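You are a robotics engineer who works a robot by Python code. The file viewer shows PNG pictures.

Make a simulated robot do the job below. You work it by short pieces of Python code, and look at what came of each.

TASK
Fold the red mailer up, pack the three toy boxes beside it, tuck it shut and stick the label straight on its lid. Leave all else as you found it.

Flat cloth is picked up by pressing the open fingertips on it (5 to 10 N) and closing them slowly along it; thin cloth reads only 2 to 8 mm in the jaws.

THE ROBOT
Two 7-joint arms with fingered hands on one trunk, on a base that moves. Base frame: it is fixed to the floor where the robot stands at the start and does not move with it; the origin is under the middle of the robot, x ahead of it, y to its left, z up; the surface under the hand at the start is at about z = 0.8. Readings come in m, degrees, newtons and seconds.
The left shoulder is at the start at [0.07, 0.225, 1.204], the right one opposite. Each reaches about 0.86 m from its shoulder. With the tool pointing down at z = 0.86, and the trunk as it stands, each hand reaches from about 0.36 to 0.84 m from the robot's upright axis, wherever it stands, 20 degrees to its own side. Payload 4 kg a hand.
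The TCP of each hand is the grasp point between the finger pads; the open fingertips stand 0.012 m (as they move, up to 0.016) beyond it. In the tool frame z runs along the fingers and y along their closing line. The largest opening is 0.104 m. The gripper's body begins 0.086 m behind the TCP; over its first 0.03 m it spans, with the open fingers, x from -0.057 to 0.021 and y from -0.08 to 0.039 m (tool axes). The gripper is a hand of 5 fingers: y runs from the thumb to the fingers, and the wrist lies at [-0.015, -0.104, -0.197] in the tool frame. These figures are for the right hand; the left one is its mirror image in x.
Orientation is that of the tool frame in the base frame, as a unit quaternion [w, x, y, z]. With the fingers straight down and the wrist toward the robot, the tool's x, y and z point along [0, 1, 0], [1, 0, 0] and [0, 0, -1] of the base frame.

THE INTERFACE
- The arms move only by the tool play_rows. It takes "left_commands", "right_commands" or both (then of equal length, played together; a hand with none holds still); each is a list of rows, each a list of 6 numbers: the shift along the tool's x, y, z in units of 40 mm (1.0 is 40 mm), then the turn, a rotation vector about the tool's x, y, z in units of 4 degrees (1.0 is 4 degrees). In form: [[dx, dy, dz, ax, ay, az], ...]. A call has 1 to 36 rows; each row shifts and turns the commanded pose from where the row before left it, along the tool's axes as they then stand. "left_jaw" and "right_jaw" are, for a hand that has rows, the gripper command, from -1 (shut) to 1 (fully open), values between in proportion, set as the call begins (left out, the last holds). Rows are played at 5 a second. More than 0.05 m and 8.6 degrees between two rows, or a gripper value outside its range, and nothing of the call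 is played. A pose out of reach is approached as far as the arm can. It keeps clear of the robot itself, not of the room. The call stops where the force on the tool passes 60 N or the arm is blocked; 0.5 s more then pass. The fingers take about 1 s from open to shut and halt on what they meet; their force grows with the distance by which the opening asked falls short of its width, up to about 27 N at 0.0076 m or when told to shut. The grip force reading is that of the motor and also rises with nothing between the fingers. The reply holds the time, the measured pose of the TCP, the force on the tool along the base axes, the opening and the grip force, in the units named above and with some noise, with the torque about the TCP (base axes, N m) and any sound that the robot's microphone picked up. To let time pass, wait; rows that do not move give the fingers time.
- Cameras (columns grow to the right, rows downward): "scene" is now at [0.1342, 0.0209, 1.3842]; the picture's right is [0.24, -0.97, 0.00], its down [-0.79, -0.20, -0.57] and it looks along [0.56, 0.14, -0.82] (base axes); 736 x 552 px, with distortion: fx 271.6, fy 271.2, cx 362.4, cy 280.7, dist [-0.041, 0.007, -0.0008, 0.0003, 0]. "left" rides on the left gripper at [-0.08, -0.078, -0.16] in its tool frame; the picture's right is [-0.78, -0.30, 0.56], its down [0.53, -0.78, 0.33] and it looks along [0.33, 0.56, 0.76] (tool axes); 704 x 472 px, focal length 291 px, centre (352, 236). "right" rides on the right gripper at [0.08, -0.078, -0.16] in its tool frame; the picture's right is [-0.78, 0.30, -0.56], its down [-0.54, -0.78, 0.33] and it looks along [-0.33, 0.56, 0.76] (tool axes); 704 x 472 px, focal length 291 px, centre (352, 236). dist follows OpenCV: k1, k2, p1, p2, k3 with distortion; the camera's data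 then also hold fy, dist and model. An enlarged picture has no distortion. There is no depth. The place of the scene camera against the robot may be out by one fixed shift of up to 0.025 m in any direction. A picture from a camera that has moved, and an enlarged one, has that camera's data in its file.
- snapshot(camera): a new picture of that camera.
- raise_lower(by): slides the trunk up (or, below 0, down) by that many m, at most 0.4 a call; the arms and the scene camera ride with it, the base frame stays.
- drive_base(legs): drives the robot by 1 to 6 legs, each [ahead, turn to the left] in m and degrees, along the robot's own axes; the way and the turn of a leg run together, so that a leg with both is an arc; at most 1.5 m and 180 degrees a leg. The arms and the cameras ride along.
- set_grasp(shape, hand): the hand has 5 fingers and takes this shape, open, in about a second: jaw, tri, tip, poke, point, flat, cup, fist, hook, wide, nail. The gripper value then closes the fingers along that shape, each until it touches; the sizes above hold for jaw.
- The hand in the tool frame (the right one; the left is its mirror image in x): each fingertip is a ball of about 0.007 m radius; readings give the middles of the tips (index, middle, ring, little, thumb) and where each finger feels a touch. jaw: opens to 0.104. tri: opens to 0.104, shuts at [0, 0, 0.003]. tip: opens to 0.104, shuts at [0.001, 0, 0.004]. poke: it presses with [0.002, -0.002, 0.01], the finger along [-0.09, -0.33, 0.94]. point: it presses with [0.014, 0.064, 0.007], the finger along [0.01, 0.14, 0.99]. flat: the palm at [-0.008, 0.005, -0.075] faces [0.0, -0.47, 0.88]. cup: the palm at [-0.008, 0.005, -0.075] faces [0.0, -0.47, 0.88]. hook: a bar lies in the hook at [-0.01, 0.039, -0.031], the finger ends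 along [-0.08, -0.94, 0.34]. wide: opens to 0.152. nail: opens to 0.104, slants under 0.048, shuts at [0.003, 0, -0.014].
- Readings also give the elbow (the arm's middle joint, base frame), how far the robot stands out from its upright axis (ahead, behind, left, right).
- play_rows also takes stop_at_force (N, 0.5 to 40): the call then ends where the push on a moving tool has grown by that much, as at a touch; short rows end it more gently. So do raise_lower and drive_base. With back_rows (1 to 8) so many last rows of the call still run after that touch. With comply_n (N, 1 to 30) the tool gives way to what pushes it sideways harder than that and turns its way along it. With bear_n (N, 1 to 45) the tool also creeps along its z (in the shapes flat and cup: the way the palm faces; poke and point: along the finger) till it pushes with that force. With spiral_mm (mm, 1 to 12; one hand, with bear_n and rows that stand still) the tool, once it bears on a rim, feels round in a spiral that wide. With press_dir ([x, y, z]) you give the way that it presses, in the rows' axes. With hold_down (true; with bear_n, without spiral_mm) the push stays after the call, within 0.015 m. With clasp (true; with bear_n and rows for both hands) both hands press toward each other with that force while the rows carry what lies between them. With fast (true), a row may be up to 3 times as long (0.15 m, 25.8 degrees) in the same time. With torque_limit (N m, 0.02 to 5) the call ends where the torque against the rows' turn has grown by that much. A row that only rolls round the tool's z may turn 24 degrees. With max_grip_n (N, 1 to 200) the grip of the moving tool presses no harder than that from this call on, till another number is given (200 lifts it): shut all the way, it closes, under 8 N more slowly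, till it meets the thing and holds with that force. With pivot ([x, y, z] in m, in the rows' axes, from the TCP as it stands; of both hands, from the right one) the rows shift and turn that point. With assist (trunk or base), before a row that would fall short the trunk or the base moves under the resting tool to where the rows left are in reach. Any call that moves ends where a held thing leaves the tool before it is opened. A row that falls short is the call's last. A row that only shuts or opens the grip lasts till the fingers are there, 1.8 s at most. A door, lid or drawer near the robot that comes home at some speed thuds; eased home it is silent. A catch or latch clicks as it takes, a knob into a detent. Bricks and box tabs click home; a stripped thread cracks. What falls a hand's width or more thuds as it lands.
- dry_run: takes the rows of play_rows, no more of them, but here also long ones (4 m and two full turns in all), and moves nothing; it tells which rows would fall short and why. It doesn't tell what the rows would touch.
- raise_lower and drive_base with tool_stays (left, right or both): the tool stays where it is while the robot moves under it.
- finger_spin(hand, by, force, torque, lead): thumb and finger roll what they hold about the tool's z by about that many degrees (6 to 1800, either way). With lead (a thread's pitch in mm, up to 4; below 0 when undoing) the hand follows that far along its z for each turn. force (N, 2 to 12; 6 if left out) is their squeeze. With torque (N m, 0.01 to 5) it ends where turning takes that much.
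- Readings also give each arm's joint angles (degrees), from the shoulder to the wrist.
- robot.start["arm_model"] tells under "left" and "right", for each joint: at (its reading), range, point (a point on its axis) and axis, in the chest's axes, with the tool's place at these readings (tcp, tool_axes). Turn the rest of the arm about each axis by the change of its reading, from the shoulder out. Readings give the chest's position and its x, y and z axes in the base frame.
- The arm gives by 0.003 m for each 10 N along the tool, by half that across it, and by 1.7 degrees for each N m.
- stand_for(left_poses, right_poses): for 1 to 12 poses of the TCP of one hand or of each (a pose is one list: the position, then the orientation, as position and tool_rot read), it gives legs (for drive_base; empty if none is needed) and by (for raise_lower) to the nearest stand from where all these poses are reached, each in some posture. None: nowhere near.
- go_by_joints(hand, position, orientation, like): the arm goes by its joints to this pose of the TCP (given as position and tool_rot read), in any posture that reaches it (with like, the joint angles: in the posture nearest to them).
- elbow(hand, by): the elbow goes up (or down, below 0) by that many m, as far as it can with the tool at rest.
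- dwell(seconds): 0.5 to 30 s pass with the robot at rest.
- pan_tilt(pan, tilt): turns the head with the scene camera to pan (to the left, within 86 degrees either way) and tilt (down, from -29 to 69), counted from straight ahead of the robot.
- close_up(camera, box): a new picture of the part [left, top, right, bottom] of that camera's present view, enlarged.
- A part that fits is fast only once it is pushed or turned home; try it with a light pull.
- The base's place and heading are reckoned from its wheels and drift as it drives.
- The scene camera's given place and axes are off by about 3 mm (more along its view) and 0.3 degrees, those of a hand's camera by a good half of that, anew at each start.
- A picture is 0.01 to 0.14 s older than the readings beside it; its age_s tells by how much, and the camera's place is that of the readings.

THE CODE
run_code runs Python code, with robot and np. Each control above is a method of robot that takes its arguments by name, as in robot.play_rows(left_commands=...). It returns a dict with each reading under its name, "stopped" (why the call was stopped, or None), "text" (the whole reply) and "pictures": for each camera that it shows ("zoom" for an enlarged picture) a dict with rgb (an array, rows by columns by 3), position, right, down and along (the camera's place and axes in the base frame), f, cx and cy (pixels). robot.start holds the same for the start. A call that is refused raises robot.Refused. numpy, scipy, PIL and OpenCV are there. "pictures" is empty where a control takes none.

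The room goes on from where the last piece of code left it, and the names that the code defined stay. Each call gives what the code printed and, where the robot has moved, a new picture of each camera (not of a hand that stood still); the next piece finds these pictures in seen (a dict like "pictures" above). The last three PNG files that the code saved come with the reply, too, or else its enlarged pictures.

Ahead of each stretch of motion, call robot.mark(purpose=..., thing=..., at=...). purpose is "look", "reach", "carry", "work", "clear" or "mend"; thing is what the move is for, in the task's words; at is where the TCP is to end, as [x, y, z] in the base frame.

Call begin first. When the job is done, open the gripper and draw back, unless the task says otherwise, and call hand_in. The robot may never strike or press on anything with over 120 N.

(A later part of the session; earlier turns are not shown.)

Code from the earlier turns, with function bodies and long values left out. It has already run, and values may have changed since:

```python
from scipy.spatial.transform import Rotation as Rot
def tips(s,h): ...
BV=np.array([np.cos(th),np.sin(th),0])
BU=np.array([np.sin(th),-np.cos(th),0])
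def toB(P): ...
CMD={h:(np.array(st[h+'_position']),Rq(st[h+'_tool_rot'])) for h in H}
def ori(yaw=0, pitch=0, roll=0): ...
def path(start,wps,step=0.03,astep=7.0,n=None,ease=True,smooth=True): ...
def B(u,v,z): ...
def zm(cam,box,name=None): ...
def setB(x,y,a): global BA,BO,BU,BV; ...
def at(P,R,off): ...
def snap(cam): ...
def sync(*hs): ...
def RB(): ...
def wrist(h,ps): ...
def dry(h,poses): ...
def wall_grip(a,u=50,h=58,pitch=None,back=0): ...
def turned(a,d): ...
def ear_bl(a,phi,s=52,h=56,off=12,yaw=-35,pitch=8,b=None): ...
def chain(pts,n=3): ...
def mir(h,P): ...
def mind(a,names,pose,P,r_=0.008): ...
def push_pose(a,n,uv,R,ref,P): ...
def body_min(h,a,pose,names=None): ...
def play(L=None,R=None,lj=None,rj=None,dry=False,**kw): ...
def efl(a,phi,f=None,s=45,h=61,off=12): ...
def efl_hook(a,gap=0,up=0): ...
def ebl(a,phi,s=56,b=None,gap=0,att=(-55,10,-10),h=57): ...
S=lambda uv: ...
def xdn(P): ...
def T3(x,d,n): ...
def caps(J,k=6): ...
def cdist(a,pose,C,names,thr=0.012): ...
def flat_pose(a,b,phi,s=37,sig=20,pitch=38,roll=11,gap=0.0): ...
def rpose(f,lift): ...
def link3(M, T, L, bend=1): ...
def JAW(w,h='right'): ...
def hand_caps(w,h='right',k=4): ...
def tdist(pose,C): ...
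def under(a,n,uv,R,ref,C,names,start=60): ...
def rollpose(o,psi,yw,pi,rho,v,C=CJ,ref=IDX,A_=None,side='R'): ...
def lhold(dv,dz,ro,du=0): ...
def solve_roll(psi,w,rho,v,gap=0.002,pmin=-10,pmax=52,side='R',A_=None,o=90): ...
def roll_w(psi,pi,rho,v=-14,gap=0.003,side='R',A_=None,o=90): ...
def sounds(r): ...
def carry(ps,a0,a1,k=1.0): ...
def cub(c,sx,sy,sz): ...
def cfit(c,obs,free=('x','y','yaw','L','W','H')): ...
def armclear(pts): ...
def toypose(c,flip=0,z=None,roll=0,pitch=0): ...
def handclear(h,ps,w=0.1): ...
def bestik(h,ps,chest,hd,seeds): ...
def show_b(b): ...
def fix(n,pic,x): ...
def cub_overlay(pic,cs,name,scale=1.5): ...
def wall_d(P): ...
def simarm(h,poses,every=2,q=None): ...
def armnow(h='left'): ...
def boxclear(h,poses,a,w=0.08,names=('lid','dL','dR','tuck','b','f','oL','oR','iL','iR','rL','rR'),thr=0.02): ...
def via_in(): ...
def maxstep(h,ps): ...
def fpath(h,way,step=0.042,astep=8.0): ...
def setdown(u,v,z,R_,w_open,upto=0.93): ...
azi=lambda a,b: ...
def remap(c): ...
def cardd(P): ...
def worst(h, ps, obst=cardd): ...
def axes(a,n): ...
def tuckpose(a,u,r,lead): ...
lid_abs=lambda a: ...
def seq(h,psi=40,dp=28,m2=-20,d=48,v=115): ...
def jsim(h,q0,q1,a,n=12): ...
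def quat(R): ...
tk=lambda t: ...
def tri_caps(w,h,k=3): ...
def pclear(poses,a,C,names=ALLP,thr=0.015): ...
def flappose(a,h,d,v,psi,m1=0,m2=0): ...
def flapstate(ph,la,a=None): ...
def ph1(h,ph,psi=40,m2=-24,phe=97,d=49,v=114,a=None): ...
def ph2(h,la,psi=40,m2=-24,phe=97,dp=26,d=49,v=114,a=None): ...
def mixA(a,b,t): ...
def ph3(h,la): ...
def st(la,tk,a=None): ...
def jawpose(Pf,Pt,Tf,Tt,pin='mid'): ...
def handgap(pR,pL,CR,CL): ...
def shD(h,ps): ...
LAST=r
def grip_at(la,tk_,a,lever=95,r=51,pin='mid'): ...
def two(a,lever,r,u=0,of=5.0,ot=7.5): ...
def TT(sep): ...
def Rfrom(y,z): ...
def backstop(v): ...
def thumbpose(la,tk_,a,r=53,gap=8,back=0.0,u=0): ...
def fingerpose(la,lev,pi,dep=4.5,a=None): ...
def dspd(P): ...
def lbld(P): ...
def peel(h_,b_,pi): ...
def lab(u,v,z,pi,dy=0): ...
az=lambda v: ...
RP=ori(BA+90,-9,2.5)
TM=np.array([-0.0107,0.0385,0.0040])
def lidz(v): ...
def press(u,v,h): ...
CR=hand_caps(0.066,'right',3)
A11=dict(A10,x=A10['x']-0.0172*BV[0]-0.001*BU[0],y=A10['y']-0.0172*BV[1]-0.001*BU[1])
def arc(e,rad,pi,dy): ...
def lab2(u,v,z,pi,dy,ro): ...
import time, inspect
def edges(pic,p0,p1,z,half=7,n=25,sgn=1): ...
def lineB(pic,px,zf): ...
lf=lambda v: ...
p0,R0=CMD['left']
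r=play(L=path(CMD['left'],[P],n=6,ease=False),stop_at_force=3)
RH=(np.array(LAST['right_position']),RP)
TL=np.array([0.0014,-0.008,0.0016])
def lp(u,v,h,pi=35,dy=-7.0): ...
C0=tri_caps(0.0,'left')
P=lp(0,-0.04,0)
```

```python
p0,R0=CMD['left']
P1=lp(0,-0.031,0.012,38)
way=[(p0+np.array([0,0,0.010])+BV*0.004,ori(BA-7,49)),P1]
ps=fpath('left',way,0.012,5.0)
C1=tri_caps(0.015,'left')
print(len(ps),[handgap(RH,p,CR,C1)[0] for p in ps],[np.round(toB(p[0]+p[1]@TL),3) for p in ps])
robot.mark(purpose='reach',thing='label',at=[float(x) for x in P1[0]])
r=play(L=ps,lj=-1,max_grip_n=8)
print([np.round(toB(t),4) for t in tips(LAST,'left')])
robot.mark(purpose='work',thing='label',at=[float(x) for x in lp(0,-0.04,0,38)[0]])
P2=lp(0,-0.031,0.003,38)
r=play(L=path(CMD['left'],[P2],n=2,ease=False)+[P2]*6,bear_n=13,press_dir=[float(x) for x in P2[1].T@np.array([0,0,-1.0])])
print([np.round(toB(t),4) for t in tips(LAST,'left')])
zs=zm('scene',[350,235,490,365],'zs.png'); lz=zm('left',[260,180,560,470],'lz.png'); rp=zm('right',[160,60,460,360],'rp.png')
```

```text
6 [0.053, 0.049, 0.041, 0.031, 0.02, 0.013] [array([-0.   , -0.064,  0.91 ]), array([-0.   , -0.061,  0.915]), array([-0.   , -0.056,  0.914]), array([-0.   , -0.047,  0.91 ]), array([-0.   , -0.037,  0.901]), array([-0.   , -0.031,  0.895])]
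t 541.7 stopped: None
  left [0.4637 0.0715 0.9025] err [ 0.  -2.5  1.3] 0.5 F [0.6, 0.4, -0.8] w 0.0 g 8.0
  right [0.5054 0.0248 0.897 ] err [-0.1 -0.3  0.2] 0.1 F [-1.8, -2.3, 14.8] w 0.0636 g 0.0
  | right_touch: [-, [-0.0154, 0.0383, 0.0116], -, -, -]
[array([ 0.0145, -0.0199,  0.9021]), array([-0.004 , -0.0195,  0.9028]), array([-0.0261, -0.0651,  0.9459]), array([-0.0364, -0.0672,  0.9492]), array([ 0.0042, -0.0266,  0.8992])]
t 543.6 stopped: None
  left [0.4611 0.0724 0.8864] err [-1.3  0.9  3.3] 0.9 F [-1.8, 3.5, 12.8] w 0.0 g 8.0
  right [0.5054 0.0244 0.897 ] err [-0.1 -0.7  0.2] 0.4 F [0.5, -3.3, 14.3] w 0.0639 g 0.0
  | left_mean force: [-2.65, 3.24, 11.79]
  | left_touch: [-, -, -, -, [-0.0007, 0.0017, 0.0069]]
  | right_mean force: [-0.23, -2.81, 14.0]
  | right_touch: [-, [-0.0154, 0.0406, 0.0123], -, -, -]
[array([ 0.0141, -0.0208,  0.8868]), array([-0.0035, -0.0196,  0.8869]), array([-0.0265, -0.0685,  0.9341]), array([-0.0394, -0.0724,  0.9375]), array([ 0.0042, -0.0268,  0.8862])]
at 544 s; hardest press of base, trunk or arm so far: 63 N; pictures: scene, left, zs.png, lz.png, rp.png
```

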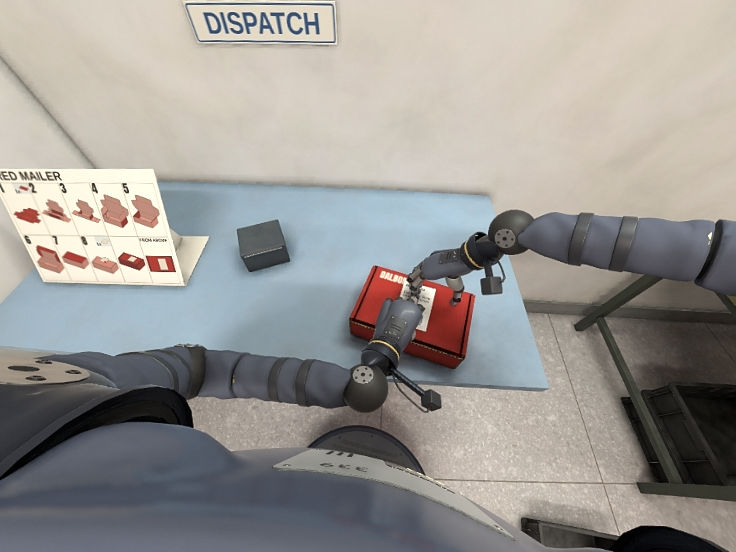

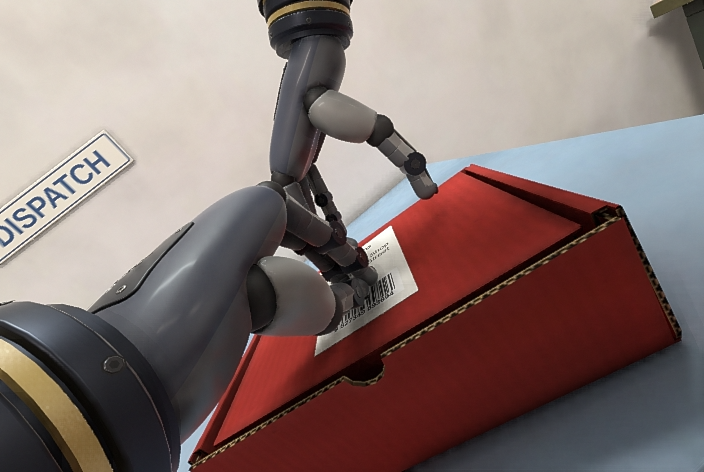

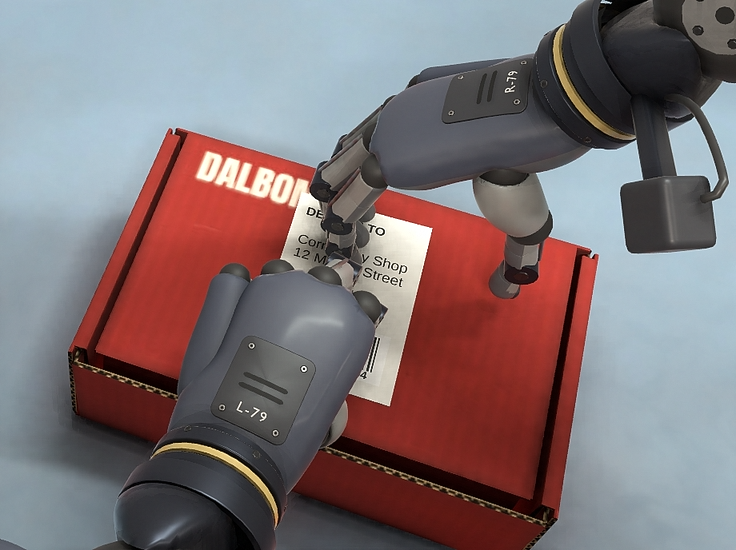

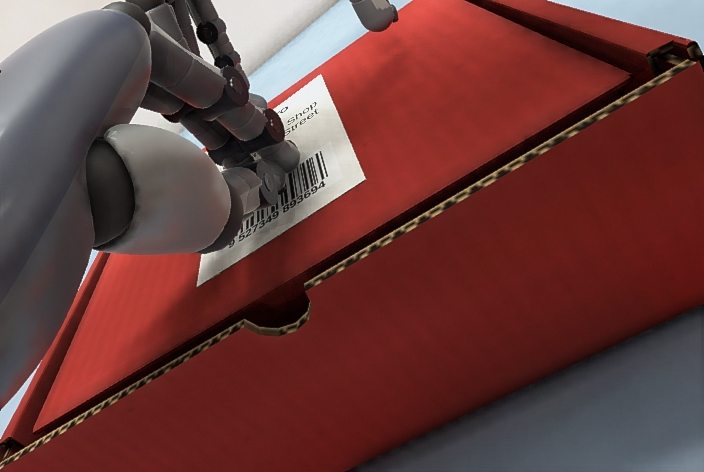

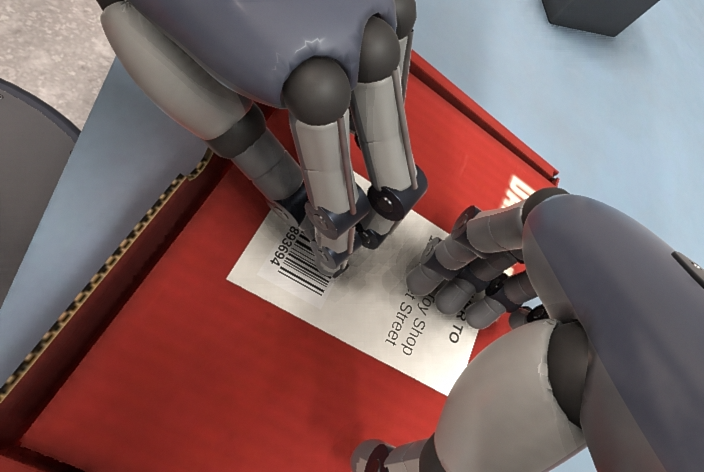

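```python
sync('left'); CMD['left']=(CMD['left'][0],P2[1])
PH=lp(-0.092,-0.042,0.009,38)
for (u,v) in [(-0.03,-0.028),(-0.03,0.01),(-0.03,0.05),(0,-0.03)]:
    print(u,v,handgap(press(u,v,0),lp(-0.092,-0.042,0,38),CR,C0))
print(shD('left',PH),dry('left',[PH]))
way=[lp(-0.012,-0.035,0.018,38),lp(-0.07,-0.042,0.022,38),PH]
robot.mark(purpose='reach',thing='red mailer',at=[float(x) for x in PH[0]])
r=play(L=fpath('left',way,0.018))
robot.mark(purpose='work',thing='red mailer',at=[float(x) for x in lp(-0.092,-0.042,0,38)[0]])
P3=lp(-0.092,-0.042,0.003,38)
r=play(L=[P3]*6,bear_n=14,press_dir=[float(x) for x in P3[1].T@np.array([0,0,-1.0])],hold_down=True)
print([np.round(toB(t),4) for t in tips(LAST,'left')])
zs=zm('scene',[350,235,490,365],'zs.png'); lz=zm('left',[300,180,600,470],'lz.png'); rp=zm('right',[160,60,460,360],'rp.png')
```

```text
-0.03 -0.028 (0.012, 'mid', 'idx')
-0.03 0.01 (0.028, 'idx', 'idx')
-0.03 0.05 (0.06, 'idx', 'idx')
0 -0.03 (0.041, 'mid', 'idx')
0.312 every row is in reach
t 545.8 stopped: None
  left [0.4786 0.1672 0.8928] err [ 3.1  1.3 -4.8] 0.6 F [0.5, -0.4, -0.3] w 0.0 g 7.7
  right [0.505  0.025  0.8977] err [-0.5 -0.1  0.9] 0.2 F [-1.5, -0.1, 13.7] w 0.0639 g 0.0
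  | right_touch: [-, [-0.0154, 0.04, 0.0117], -, -, -]
t 547.2 stopped: None
  left [0.4759 0.167  0.8844] err [-1.8  1.   3.7] 1.0 F [-3.9, 3.4, 13.8] w 0.0 g 7.8
  right [0.5051 0.0254 0.8974] err [-0.4  0.3  0.6] 0.4 F [0.9, -1.9, 13.9] w 0.0637 g 0.1
  | left_mean force: [-3.77, 3.45, 13.77]
  | left_touch: [-, -, -, -, [-0.0015, 0.0018, 0.0067]]
  | right_mean force: [0.33, -2.09, 13.24]
  | right_touch: [-, [-0.0156, 0.0387, 0.0126], -, -, -]
[array([-0.0806, -0.029 ,  0.8856]), array([-0.0991, -0.0279,  0.8851]), array([-0.1218, -0.0775,  0.9319]), array([-0.1347, -0.0814,  0.9354]), array([-0.0915, -0.0339,  0.8855])]
at 547 s; hardest press of base, trunk or arm so far: 63 N; pictures: scene, left, zs.png, lz.png, rp.png
```

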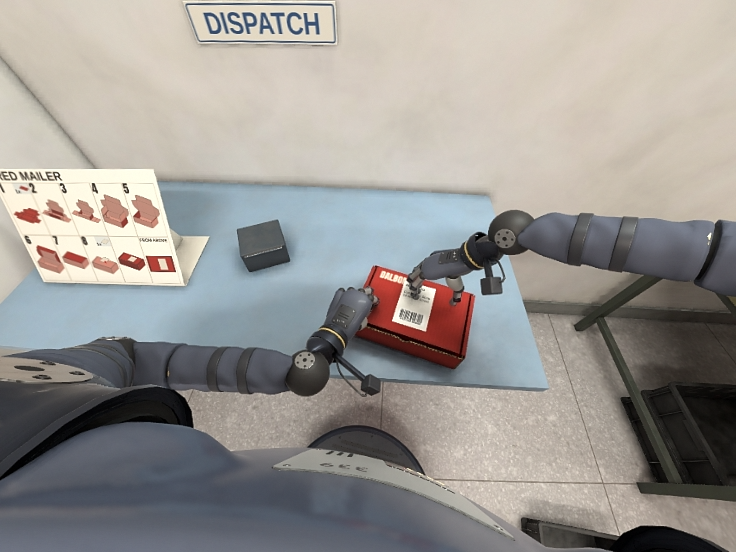

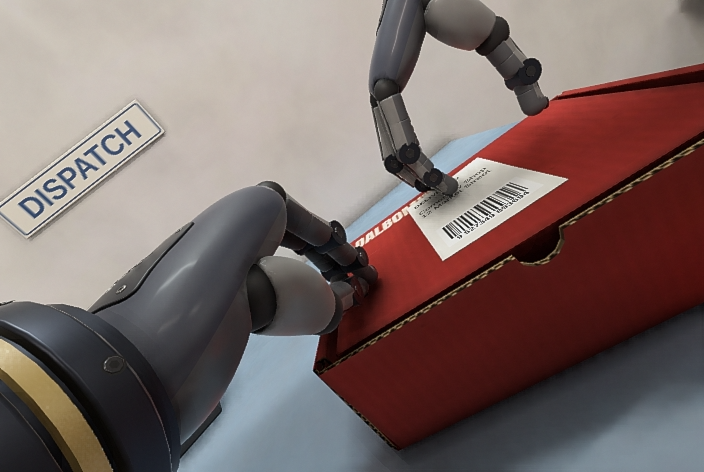

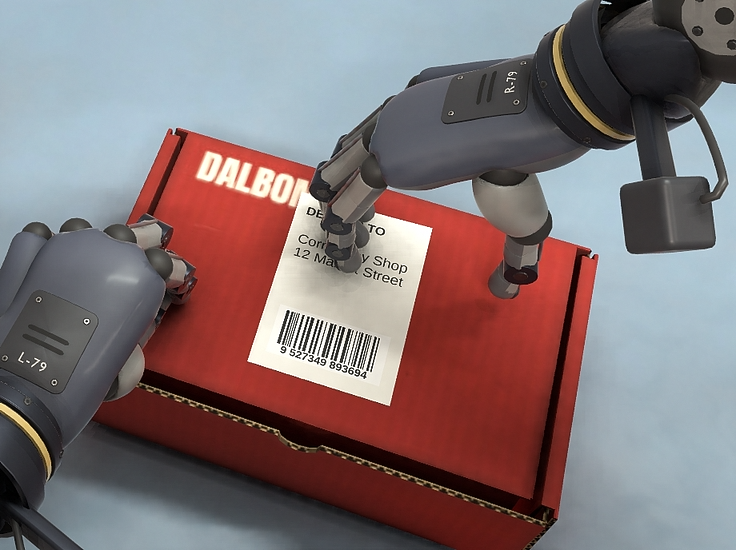

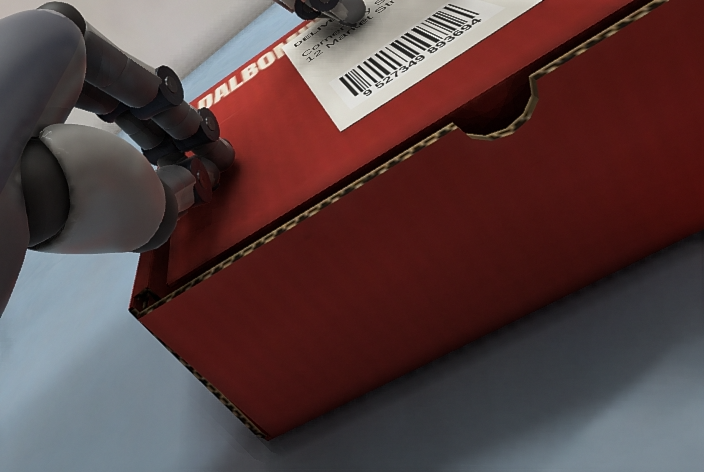

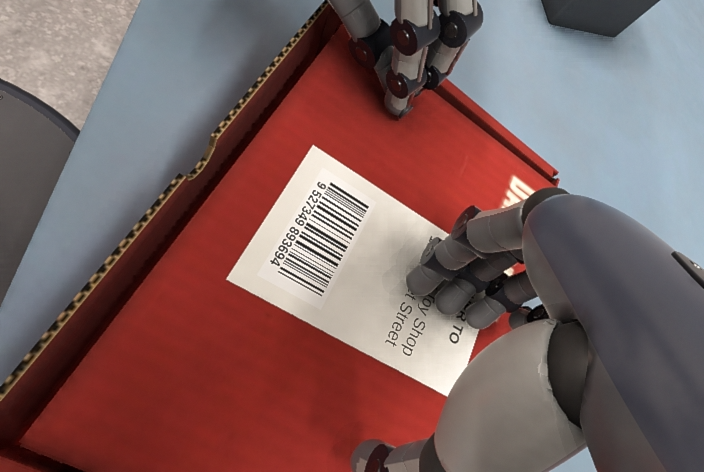

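```python
sync('right'); CMD['right']=(CMD['right'][0],RP)
RW=Rot.from_rotvec(BU*np.radians(4.0)).as_matrix()@RP
def wp(u,v,h=0,R=RW): return at(B(u,v,lidz(v)+0.007+h),R,TM)
cur=toB(CMD['right'][0]+RP@TM); H0=cur[2]-lidz(cur[1])-0.007; print(cur,H0)
DN=[float(x) for x in RP.T@np.array([0,0,-1.0])]
P=wp(0,0.020,H0)
robot.mark(purpose='work',thing='label',at=[float(x) for x in P[0]])
r=play(R=path(CMD['right'],[P],n=5,ease=False),bear_n=7,press_dir=DN)
print([np.round(toB(t),4) for t in tips(LAST,'right')])
zs=zm('scene',[350,235,490,365],'zs.png')
```

```text
[0.0017 0.0367 0.887 ] 0.000474798962068374
t 548.7 stopped: None
  left [0.4761 0.167  0.8844] err [-1.6  1.   3.7] 1.0 F [-5.5, 3.7, 14.2] w 0.0 g 8.4
  right [0.4907 0.0302 0.8967] err [0.4 0.1 2. ] 0.9 F [2.5, 0.0, 6.6] w 0.0653 g 0.0
  | left_touch: [-, -, -, -, [-0.0021, 0.002, 0.0073]]
  | right_touch: [-, [-0.0109, 0.0432, 0.012], -, -, -]
[array([-0.0012,  0.0059,  0.887 ]), array([-0.0042,  0.0217,  0.8864]), array([-0.0014,  0.0387,  0.8908]), array([-0.005 ,  0.0537,  0.9045]), array([0.0791, 0.0099, 0.8991])]
at 549 s; hardest press of base, trunk or arm so far: 63 N; pictures: scene, right, zs.png
```

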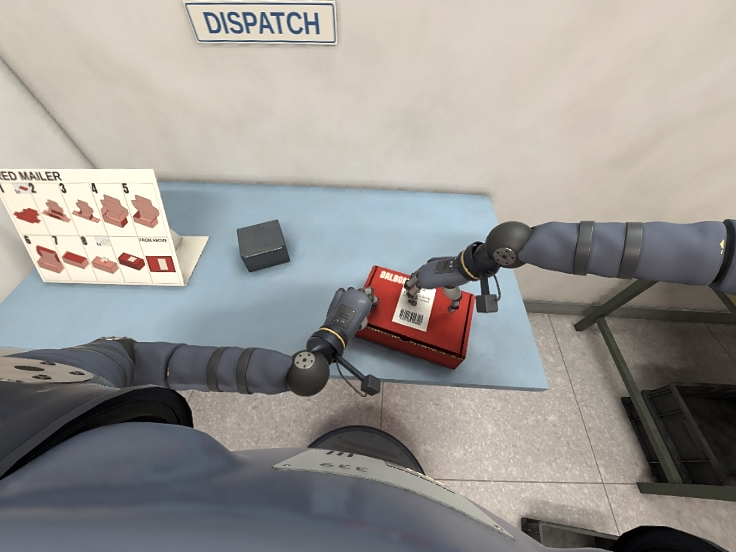

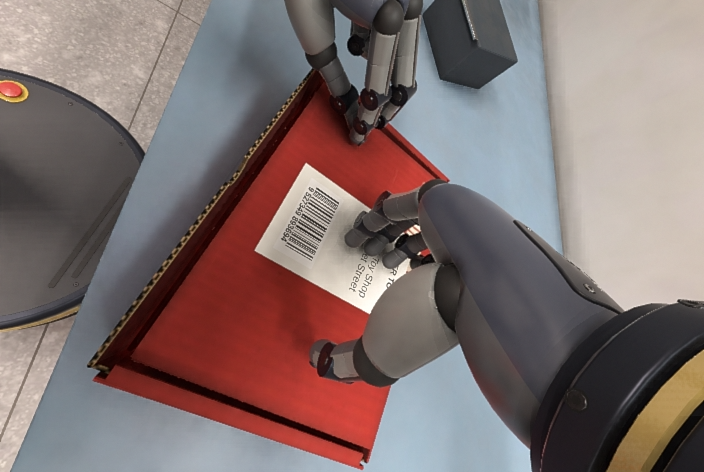

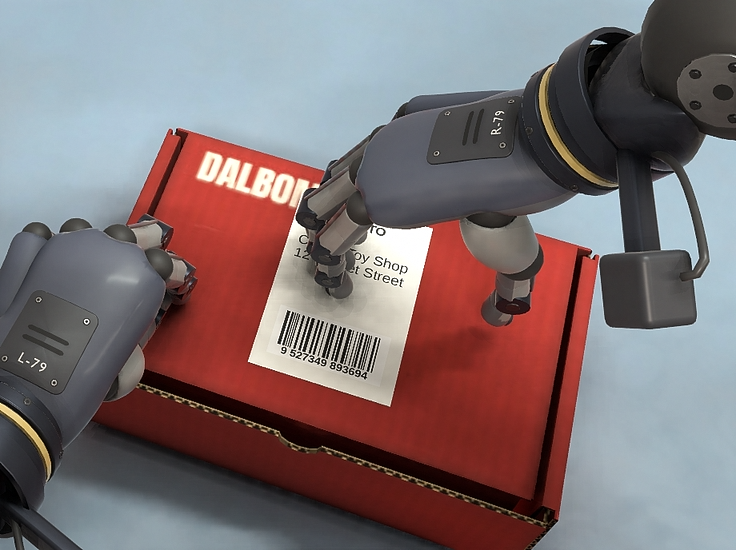

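```python
sync('right'); CMD['right']=(CMD['right'][0],RW)
cur=toB(CMD['right'][0]+RW@TM); H0=cur[2]-lidz(cur[1])-0.007; print(cur,H0)
RW2=Rot.from_rotvec(BU*np.radians(6.0)).as_matrix()@RP
pts=[(0.002,-0.012),(0.008,-0.026),(0.031,-0.027),(0.0,-0.027),(-0.026,-0.027),(-0.028,-0.008),(-0.026,0.014),(0.0,0.014),(0.030,0.014),(0.032,0.033),(0.030,0.053),(0.0,0.053),(-0.028,0.053)]
way=[wp(u,v,H0,RW2) for u,v in pts]
ps=path(CMD['right'],way,n=36)
print(maxstep('right',ps),min(handgap(p,(np.array(LAST['left_position']),P3[1]),CR,C0)[0] for p in ps),dry('right',ps))
DN=[float(x) for x in RW.T@np.array([0,0,-1.0])]
robot.mark(purpose='work',thing='label',at=[float(x) for x in ps[-1][0]])
r=play(R=ps,bear_n=10,press_dir=DN)
print([np.round(toB(t),4) for t in tips(LAST,'right')],sounds(r) if False else '')
zs=zm('scene',[350,235,490,365],'zs.png'); lz=zm('left',[350,100,620,320],'lz.png')
```

```text
[0.0006 0.0222 0.887 ] 0.0012842968718951358
(np.float64(0.012203021850132683), np.float64(0.5411061597433963)) 0.016 every row is in reach
t 556.4 stopped: None
  left [0.4782 0.1672 0.8833] err [0.5 1.2 2.6] 1.2 F [0.0, 0.6, 13.4] w 0.0 g 5.0
  right [0.5253 0.0495 0.8968] err [-0.1 -0.1  3.1] 1.2 F [-0.6, -2.1, 10.5] w 0.0662 g 0.0
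  | left_touch: [-, -, -, -, [-0.002, 0.004, 0.0057]]
  | right_touch: [[0.0091, 0.0459, 0.0109], [-0.007, 0.0423, 0.0126], -, -, -]
[array([-0.0314,  0.0354,  0.8868]), array([-0.0309,  0.0511,  0.8871]), array([-0.0286,  0.0676,  0.8916]), array([-0.0322,  0.0823,  0.9057]), array([0.0519, 0.0388, 0.8991])]
at 556 s; hardest press of base, trunk or arm so far: 63 N; pictures: scene, right, zs.png, lz.png
```

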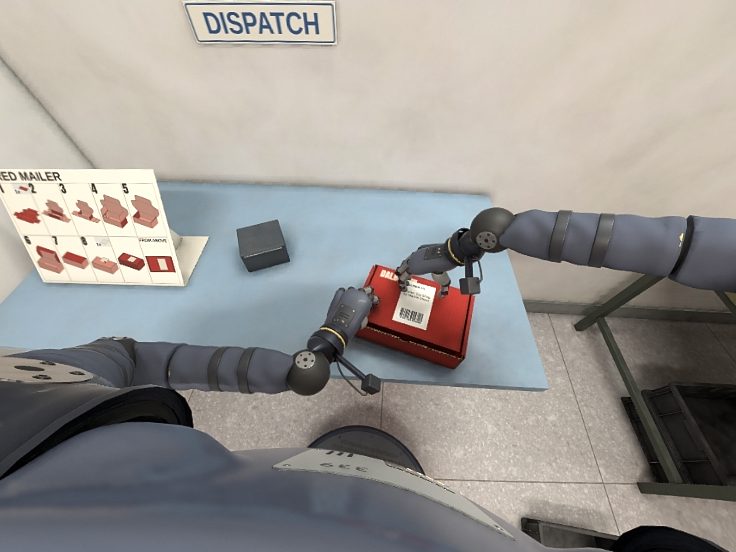

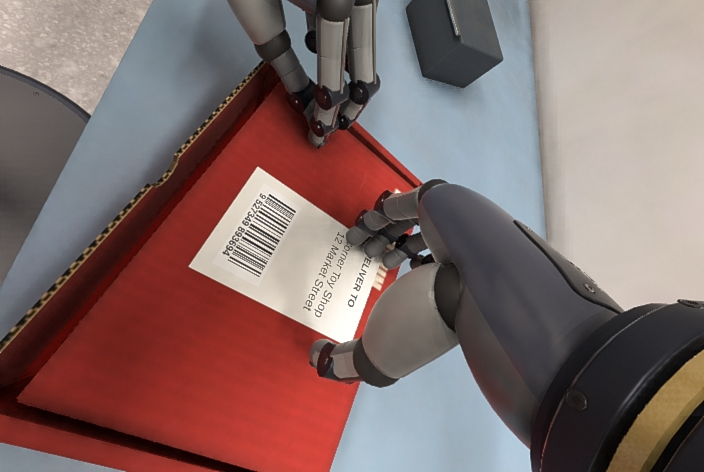

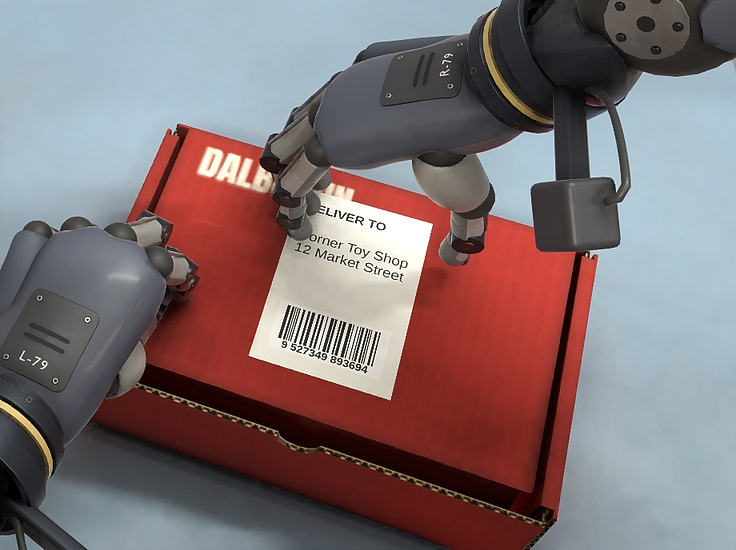

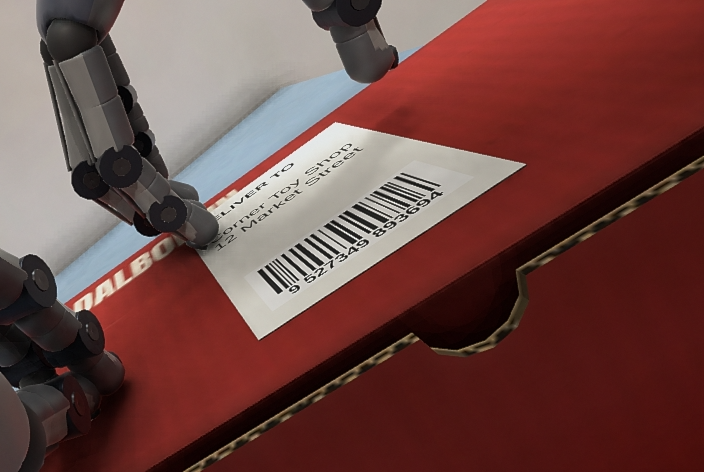

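```python
print(LAST['left_elbow'],LAST['left_joint angles'])
sync('left'); CMD['left']=(CMD['left'][0],P3[1])
p0,R0=CMD['left']
PL=(B(-0.175,-0.02,1.0),ori(BA+2,30))
way=[(p0+np.array([0,0,0.03]),R0),PL]
ps=fpath('left',way,0.03)
print(len(ps),[shD('left',p) for p in ps],dry('left',ps))
Co=tri_caps(0.104,'left')
print([handgap((np.array(LAST['right_position']),RW2),p,CR,Co)[0] for p in ps])
for p,w in zip(ps,np.linspace(0,0.104,5).tolist()+[0.104]*9): print(pclear([p],A11,tri_caps(w,'left'),thr=0.02))
```

```text
[0.2628, 0.5653, 0.994] [17.9, 42.1, -75.4, 126.2, -47.7, -64.5, 84.9]
7 [0.314, 0.297, 0.277, 0.259, 0.244, 0.235, 0.233] every row is in reach
[0.025, 0.029, 0.041, 0.06, 0.089, 0.116, 0.132]
{'idx/lid': (13.7, 0), 'mid/lid': (12.7, 0), 'mid/iL': (14.1, 0), 'mid/rL': (14.4, 0), 'mid/dL': (18.5, 0), 'thb/f': (16.5, 0), 'thb/lid': (4.9, 0), 'thb/tuck': (18.9, 0), 'thb/iL': (17.3, 0), 'thb/rL': (18.4, 0), 'thb/dL': (19.3, 0)}
{'thb/lid': (19.0, 0)}
{}
{}
{}
{}
{}
at 556 s; hardest press of base, trunk or arm so far: 63 N; pictures: scene
```

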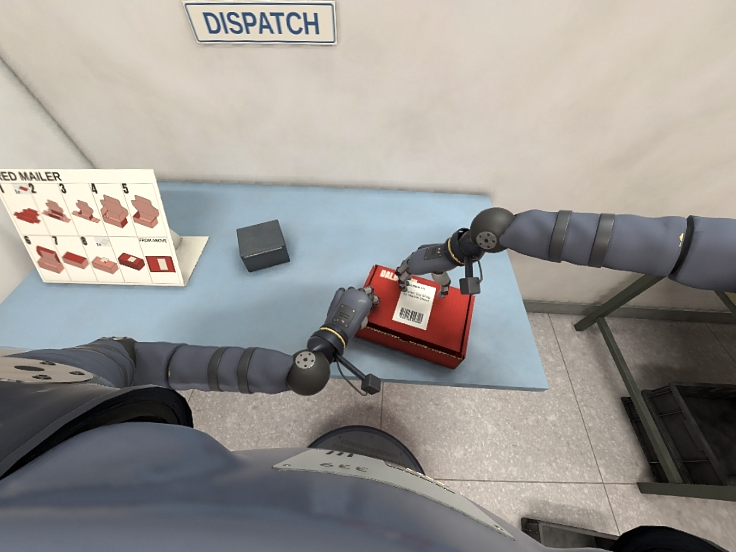

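```python
PL=(B(-0.16,-0.005,0.995),ori(BA+0,30))
ps=path(CMD['left'],[(p0+np.array([0,0,0.03]),R0),PL],n=8)
print([shD('left',p) for p in ps],[round(p[0][2],3) for p in ps],[handgap((np.array(LAST['right_position']),RW2),p,CR,Co)[0] for p in ps])
robot.mark(purpose='clear',thing='red mailer',at=[float(x) for x in PL[0]])
r=play(L=ps[:2])
r=play(L=ps[2:],lj=1,max_grip_n=200)
print(r['left_elbow'],r['left_joint angles'])
zs=zm('scene',[350,235,490,365],'zs.png'); lz=zm('left',[352,100,704,472],'lz.png')
```

```text
[0.316, 0.302, 0.286, 0.272, 0.261, 0.253, 0.25, 0.249] [np.float64(0.893), np.float64(0.911), np.float64(0.93), np.float64(0.947), np.float64(0.964), np.float64(0.978), np.float64(0.99), np.float64(0.995)] [0.025, 0.028, 0.034, 0.045, 0.061, 0.082, 0.102, 0.114]
t 557.5 stopped: None
  left [0.4795 0.1676 0.9041] err [ 1.3  0.4 -7.1] 0.4 F [0.4, 0.4, 0.7] w 0.0 g 7.3
  right [0.5256 0.0523 0.8967] err [0.2 2.7 3. ] 1.5 F [-0.3, 1.2, 9.0] w 0.0647 g 0.1
  | right_touch: [[0.0103, 0.0442, 0.0108], [-0.007, 0.0398, 0.0118], -, -, -]
t 559.1 stopped: None
  left [0.5247 0.2261 0.986 ] err [ 1.2  0.1 -9. ] 0.7 F [0.3, -0.6, -0.5] w 0.101 g 0.1
  right [0.5246 0.0532 0.8978] err [-0.8  3.6  4.1] 1.5 F [-1.2, 1.2, 10.2] w 0.0648 g 0.1
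  | right_touch: [[0.0095, 0.0427, 0.0127], [-0.0081, 0.0404, 0.0126], -, -, -]
[0.3047, 0.5883, 1.0472] [30.2, 49.2, -60.7, 140.8, -11.1, -77.8, 70.2]
at 559 s; hardest press of base, trunk or arm so far: 63 N; pictures: scene, right, left, zs.png, lz.png
```

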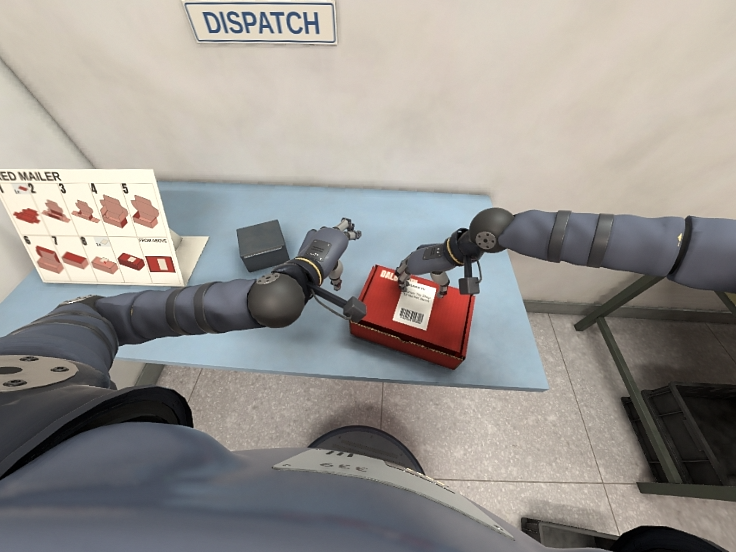

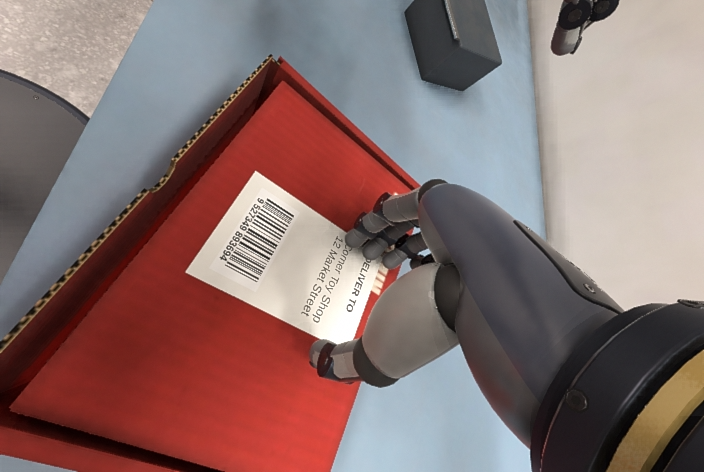

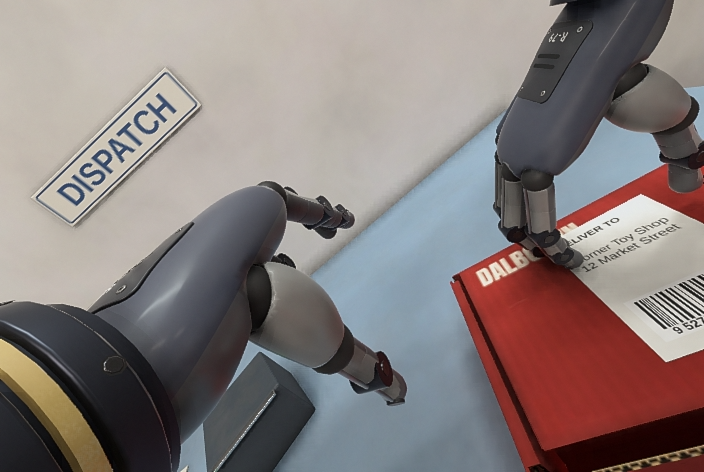

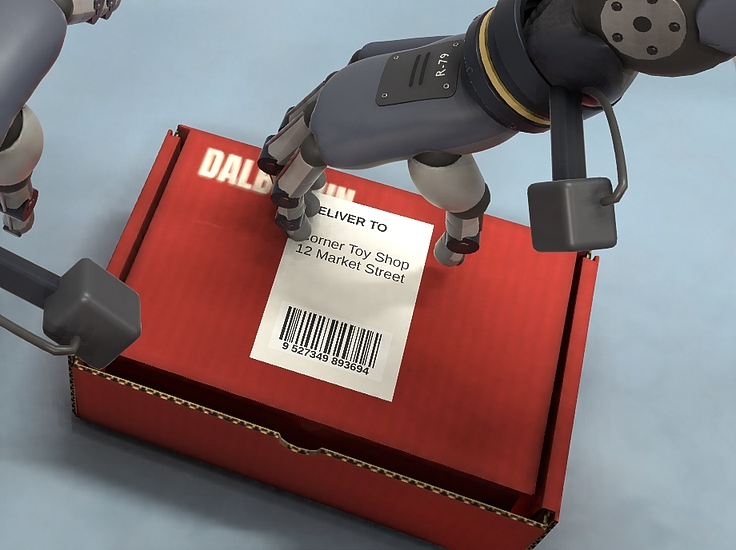

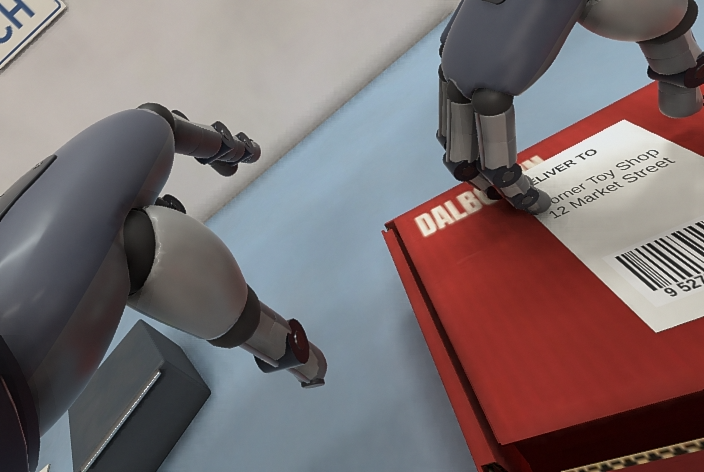

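```python
sync('right'); CMD['right']=(CMD['right'][0],RW2)
p0=CMD['right'][0]
P=(p0-BV*0.014+BU*0.003,RW2)
robot.mark(purpose='work',thing='red mailer',at=[float(x) for x in P[0]])
r=play(R=path(CMD['right'],[P],n=4,ease=False),bear_n=11,press_dir=[float(x) for x in RW2.T@np.array([0,0,-1.0])])
print([np.round(toB(t),4) for t in tips(LAST,'right')])
zs=zm('scene',[350,235,490,365],'zs.png')
```

```text
t 560.4 stopped: None
  left [0.5254 0.2253 0.9863] err [ 1.9 -0.7 -8.7] 0.7 F [0.4, 0.7, -0.4] w 0.101 g 0.0
  right [0.5136 0.0521 0.8967] err [0.5 0.4 3.2] 1.4 F [3.2, 0.9, 10.6] w 0.0632 g 0.1
  | right_touch: [[0.0089, 0.0409, 0.0106], [-0.0073, 0.0395, 0.0116], -, -, -]
[array([-0.027 ,  0.0238,  0.8878]), array([-0.0277,  0.0401,  0.8884]), array([-0.0281,  0.0559,  0.8918]), array([-0.0316,  0.0705,  0.9059]), array([0.0522, 0.0265, 0.8988])]
at 560 s; hardest press of base, trunk or arm so far: 63 N; pictures: scene, right, zs.png
```

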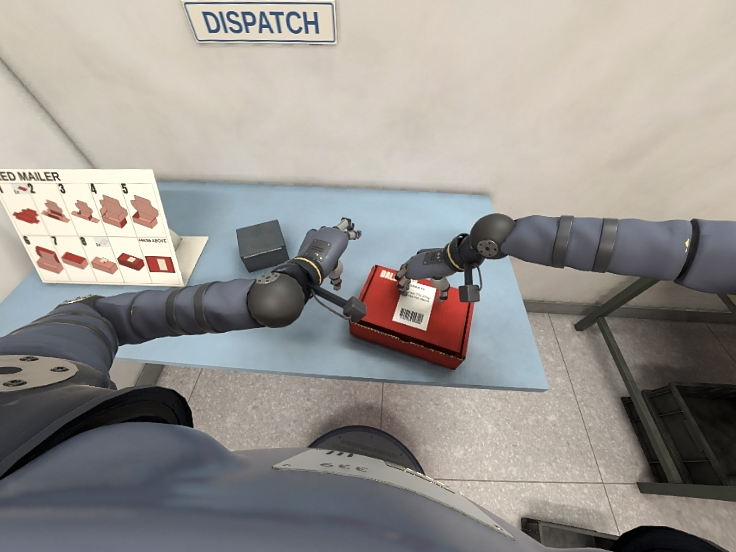

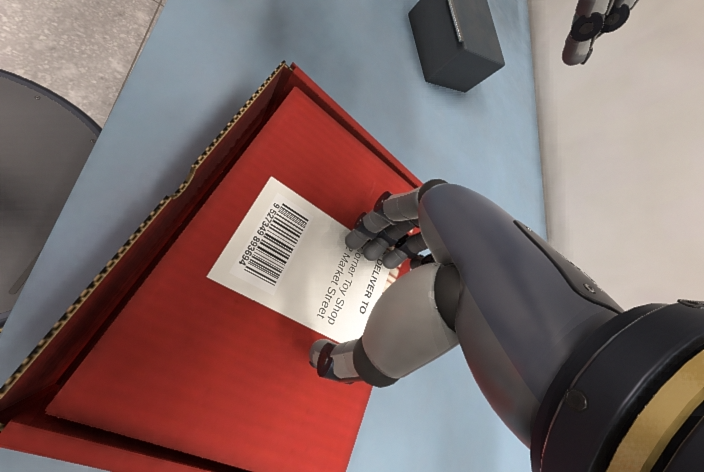

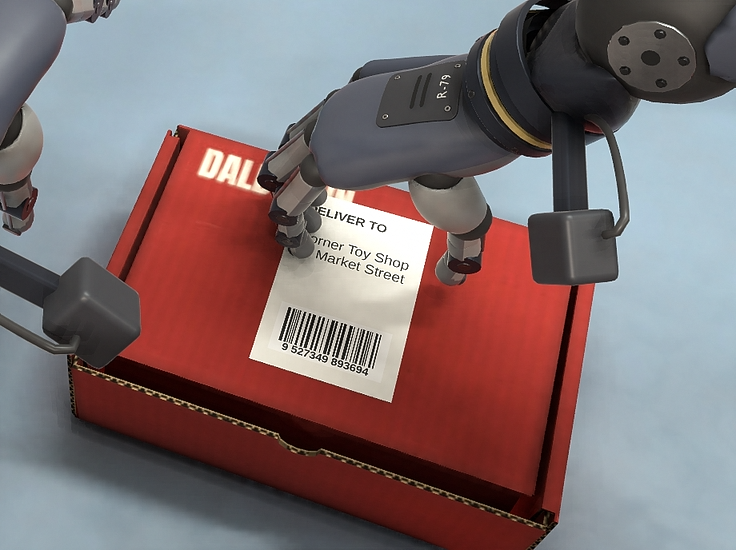

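```python
sync('right'); CMD['right']=(CMD['right'][0],RW2)
p0=CMD['right'][0]
PR_=(B(0.16,0.05,1.0),RP)
ps=path(CMD['right'],[(p0+np.array([0,0,0.035])+BU*0.005,RW2),PR_],n=9)
print(maxstep('right',ps),[shD('right',p) for p in ps],[round(p[0][2],3) for p in ps],dry('right',ps))
robot.mark(purpose='clear',thing='label',at=[float(x) for x in PR_[0]])
r=play(R=ps,rj=1)
time.sleep(2.0)
zs=zm('scene',[335,250,490,380],'zs.png'); rp=snap('right'); lz=snap('left')
```

```text
(np.float64(0.03180147667710206), np.float64(0.9630149229219239)) [0.435, 0.429, 0.426, 0.424, 0.423, 0.423, 0.426, 0.431, 0.435] [np.float64(0.91), np.float64(0.93), np.float64(0.947), np.float64(0.963), np.float64(0.977), np.float64(0.988), np.float64(0.996), np.float64(0.999), np.float64(1.0)] every row is in reach
t 562.7 stopped: None
  left [0.5257 0.2251 0.9863] err [ 2.2 -0.9 -8.7] 0.7 F [0.3, 0.3, 0.5] w 0.101 g 0.0
  right [ 0.4962 -0.0991  0.9942] err [-2.5 -1.4 -5.8] 0.6 F [0.7, 0.1, -0.4] w 0.1016 g 0.0
at 563 s; hardest press of base, trunk or arm so far: 63 N; pictures: scene, right, zs.png
```

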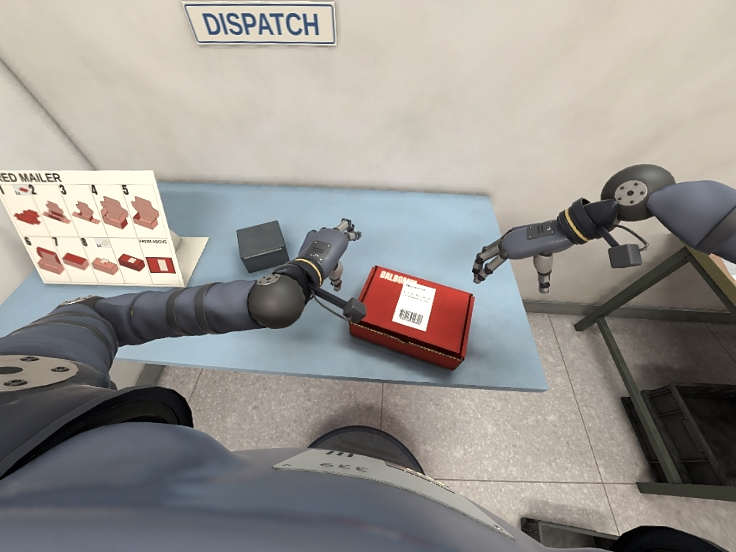

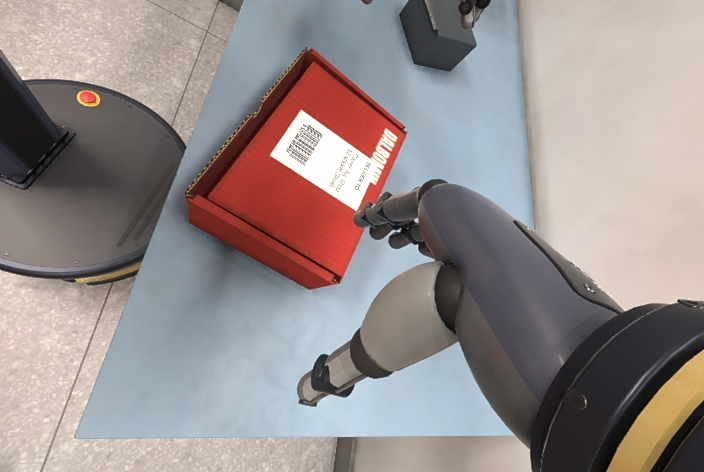

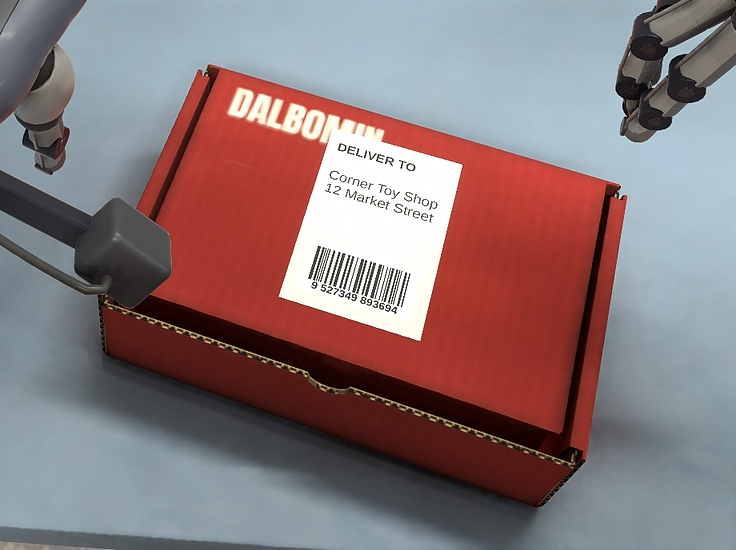

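```python
for n,a,b in [('far',(390,144),(457,163)),('left',(326,148),(282,290)),('right',(461,170),(423,332)),('near',(286,299),(414,338))]:
    print(n,lineB(zs,edges(zs,a,b,0,half=5),lf))
def edgesR(pic,p0,p1,**k):
    q=dict(pic); im=pic['rgb'].astype(float); q['rgb']=np.stack([im[...,0]*0,im[...,0],im[...,0]*0],-1); return edges(q,p0,p1,0,**k)
print('lid far',lineB(zs,edges(zs,(230,71),(600,181),0,half=5),lambda v:0.8818))
print('lid near',lineB(zs,edgesR(zs,(160,299),(545,429),half=5),lidz))
rz_=zm('right',[170,30,430,300],'rz.png')
zc=zm('scene',[80,225,190,295],'zc.png')
zg=zm('scene',[430,325,480,375],'zg.png')
```

```text
far (array([14.7, 67.2]), np.float64(0.43), np.float64(0.06))
left (array([-38.9,   3.9]), np.float64(0.38), np.float64(0.06))
right (array([37.6, 10.1]), np.float64(0.52), np.float64(0.04))
near (array([  0.7, -45.9]), np.float64(0.4), np.float64(0.07))
lid far (array([ 4.6, 85.6]), np.float64(-0.69), np.float64(0.08))
lid near (array([  7.2, -69. ]), np.float64(-0.67), np.float64(0.08))
at 563 s; hardest press of base, trunk or arm so far: 63 N; pictures: rz.png, zc.png, zg.png
```

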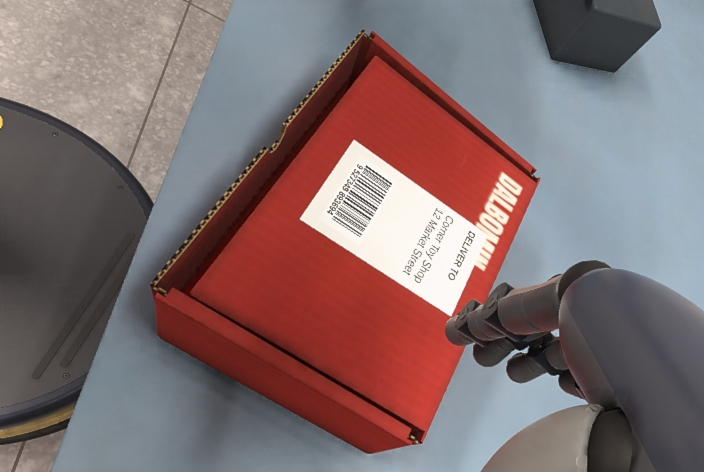

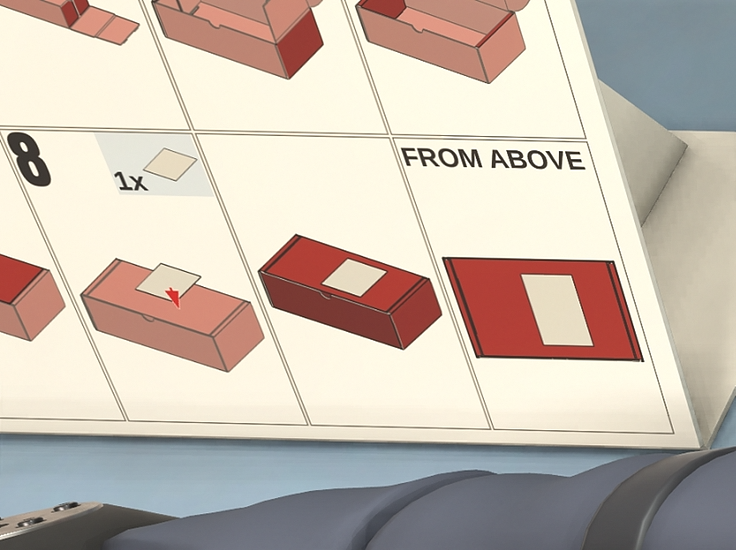

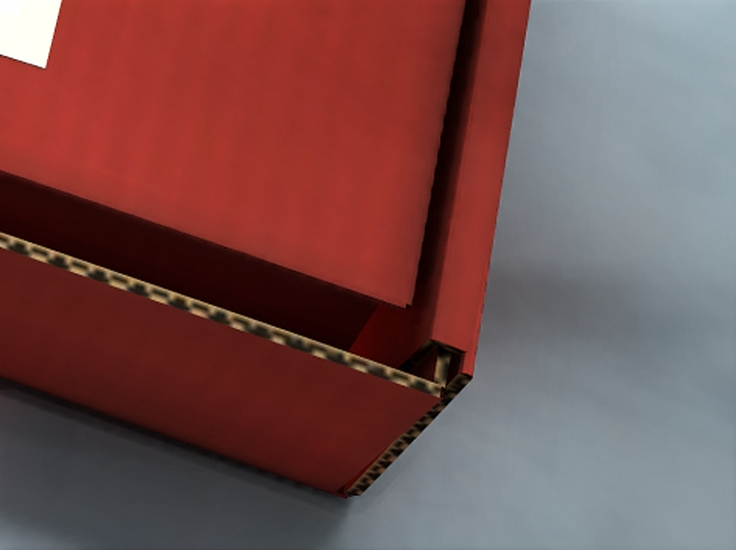

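```python
ra=zm('right',[175,165,265,235],'ra.png'); rb=zm('right',[285,240,375,310],'rb.png'); sb=zm('scene',[450,275,490,315],'sb.png')
```

```text
at 563 s; hardest press of base, trunk or arm so far: 63 N; pictures: ra.png, rb.png, sb.png
```

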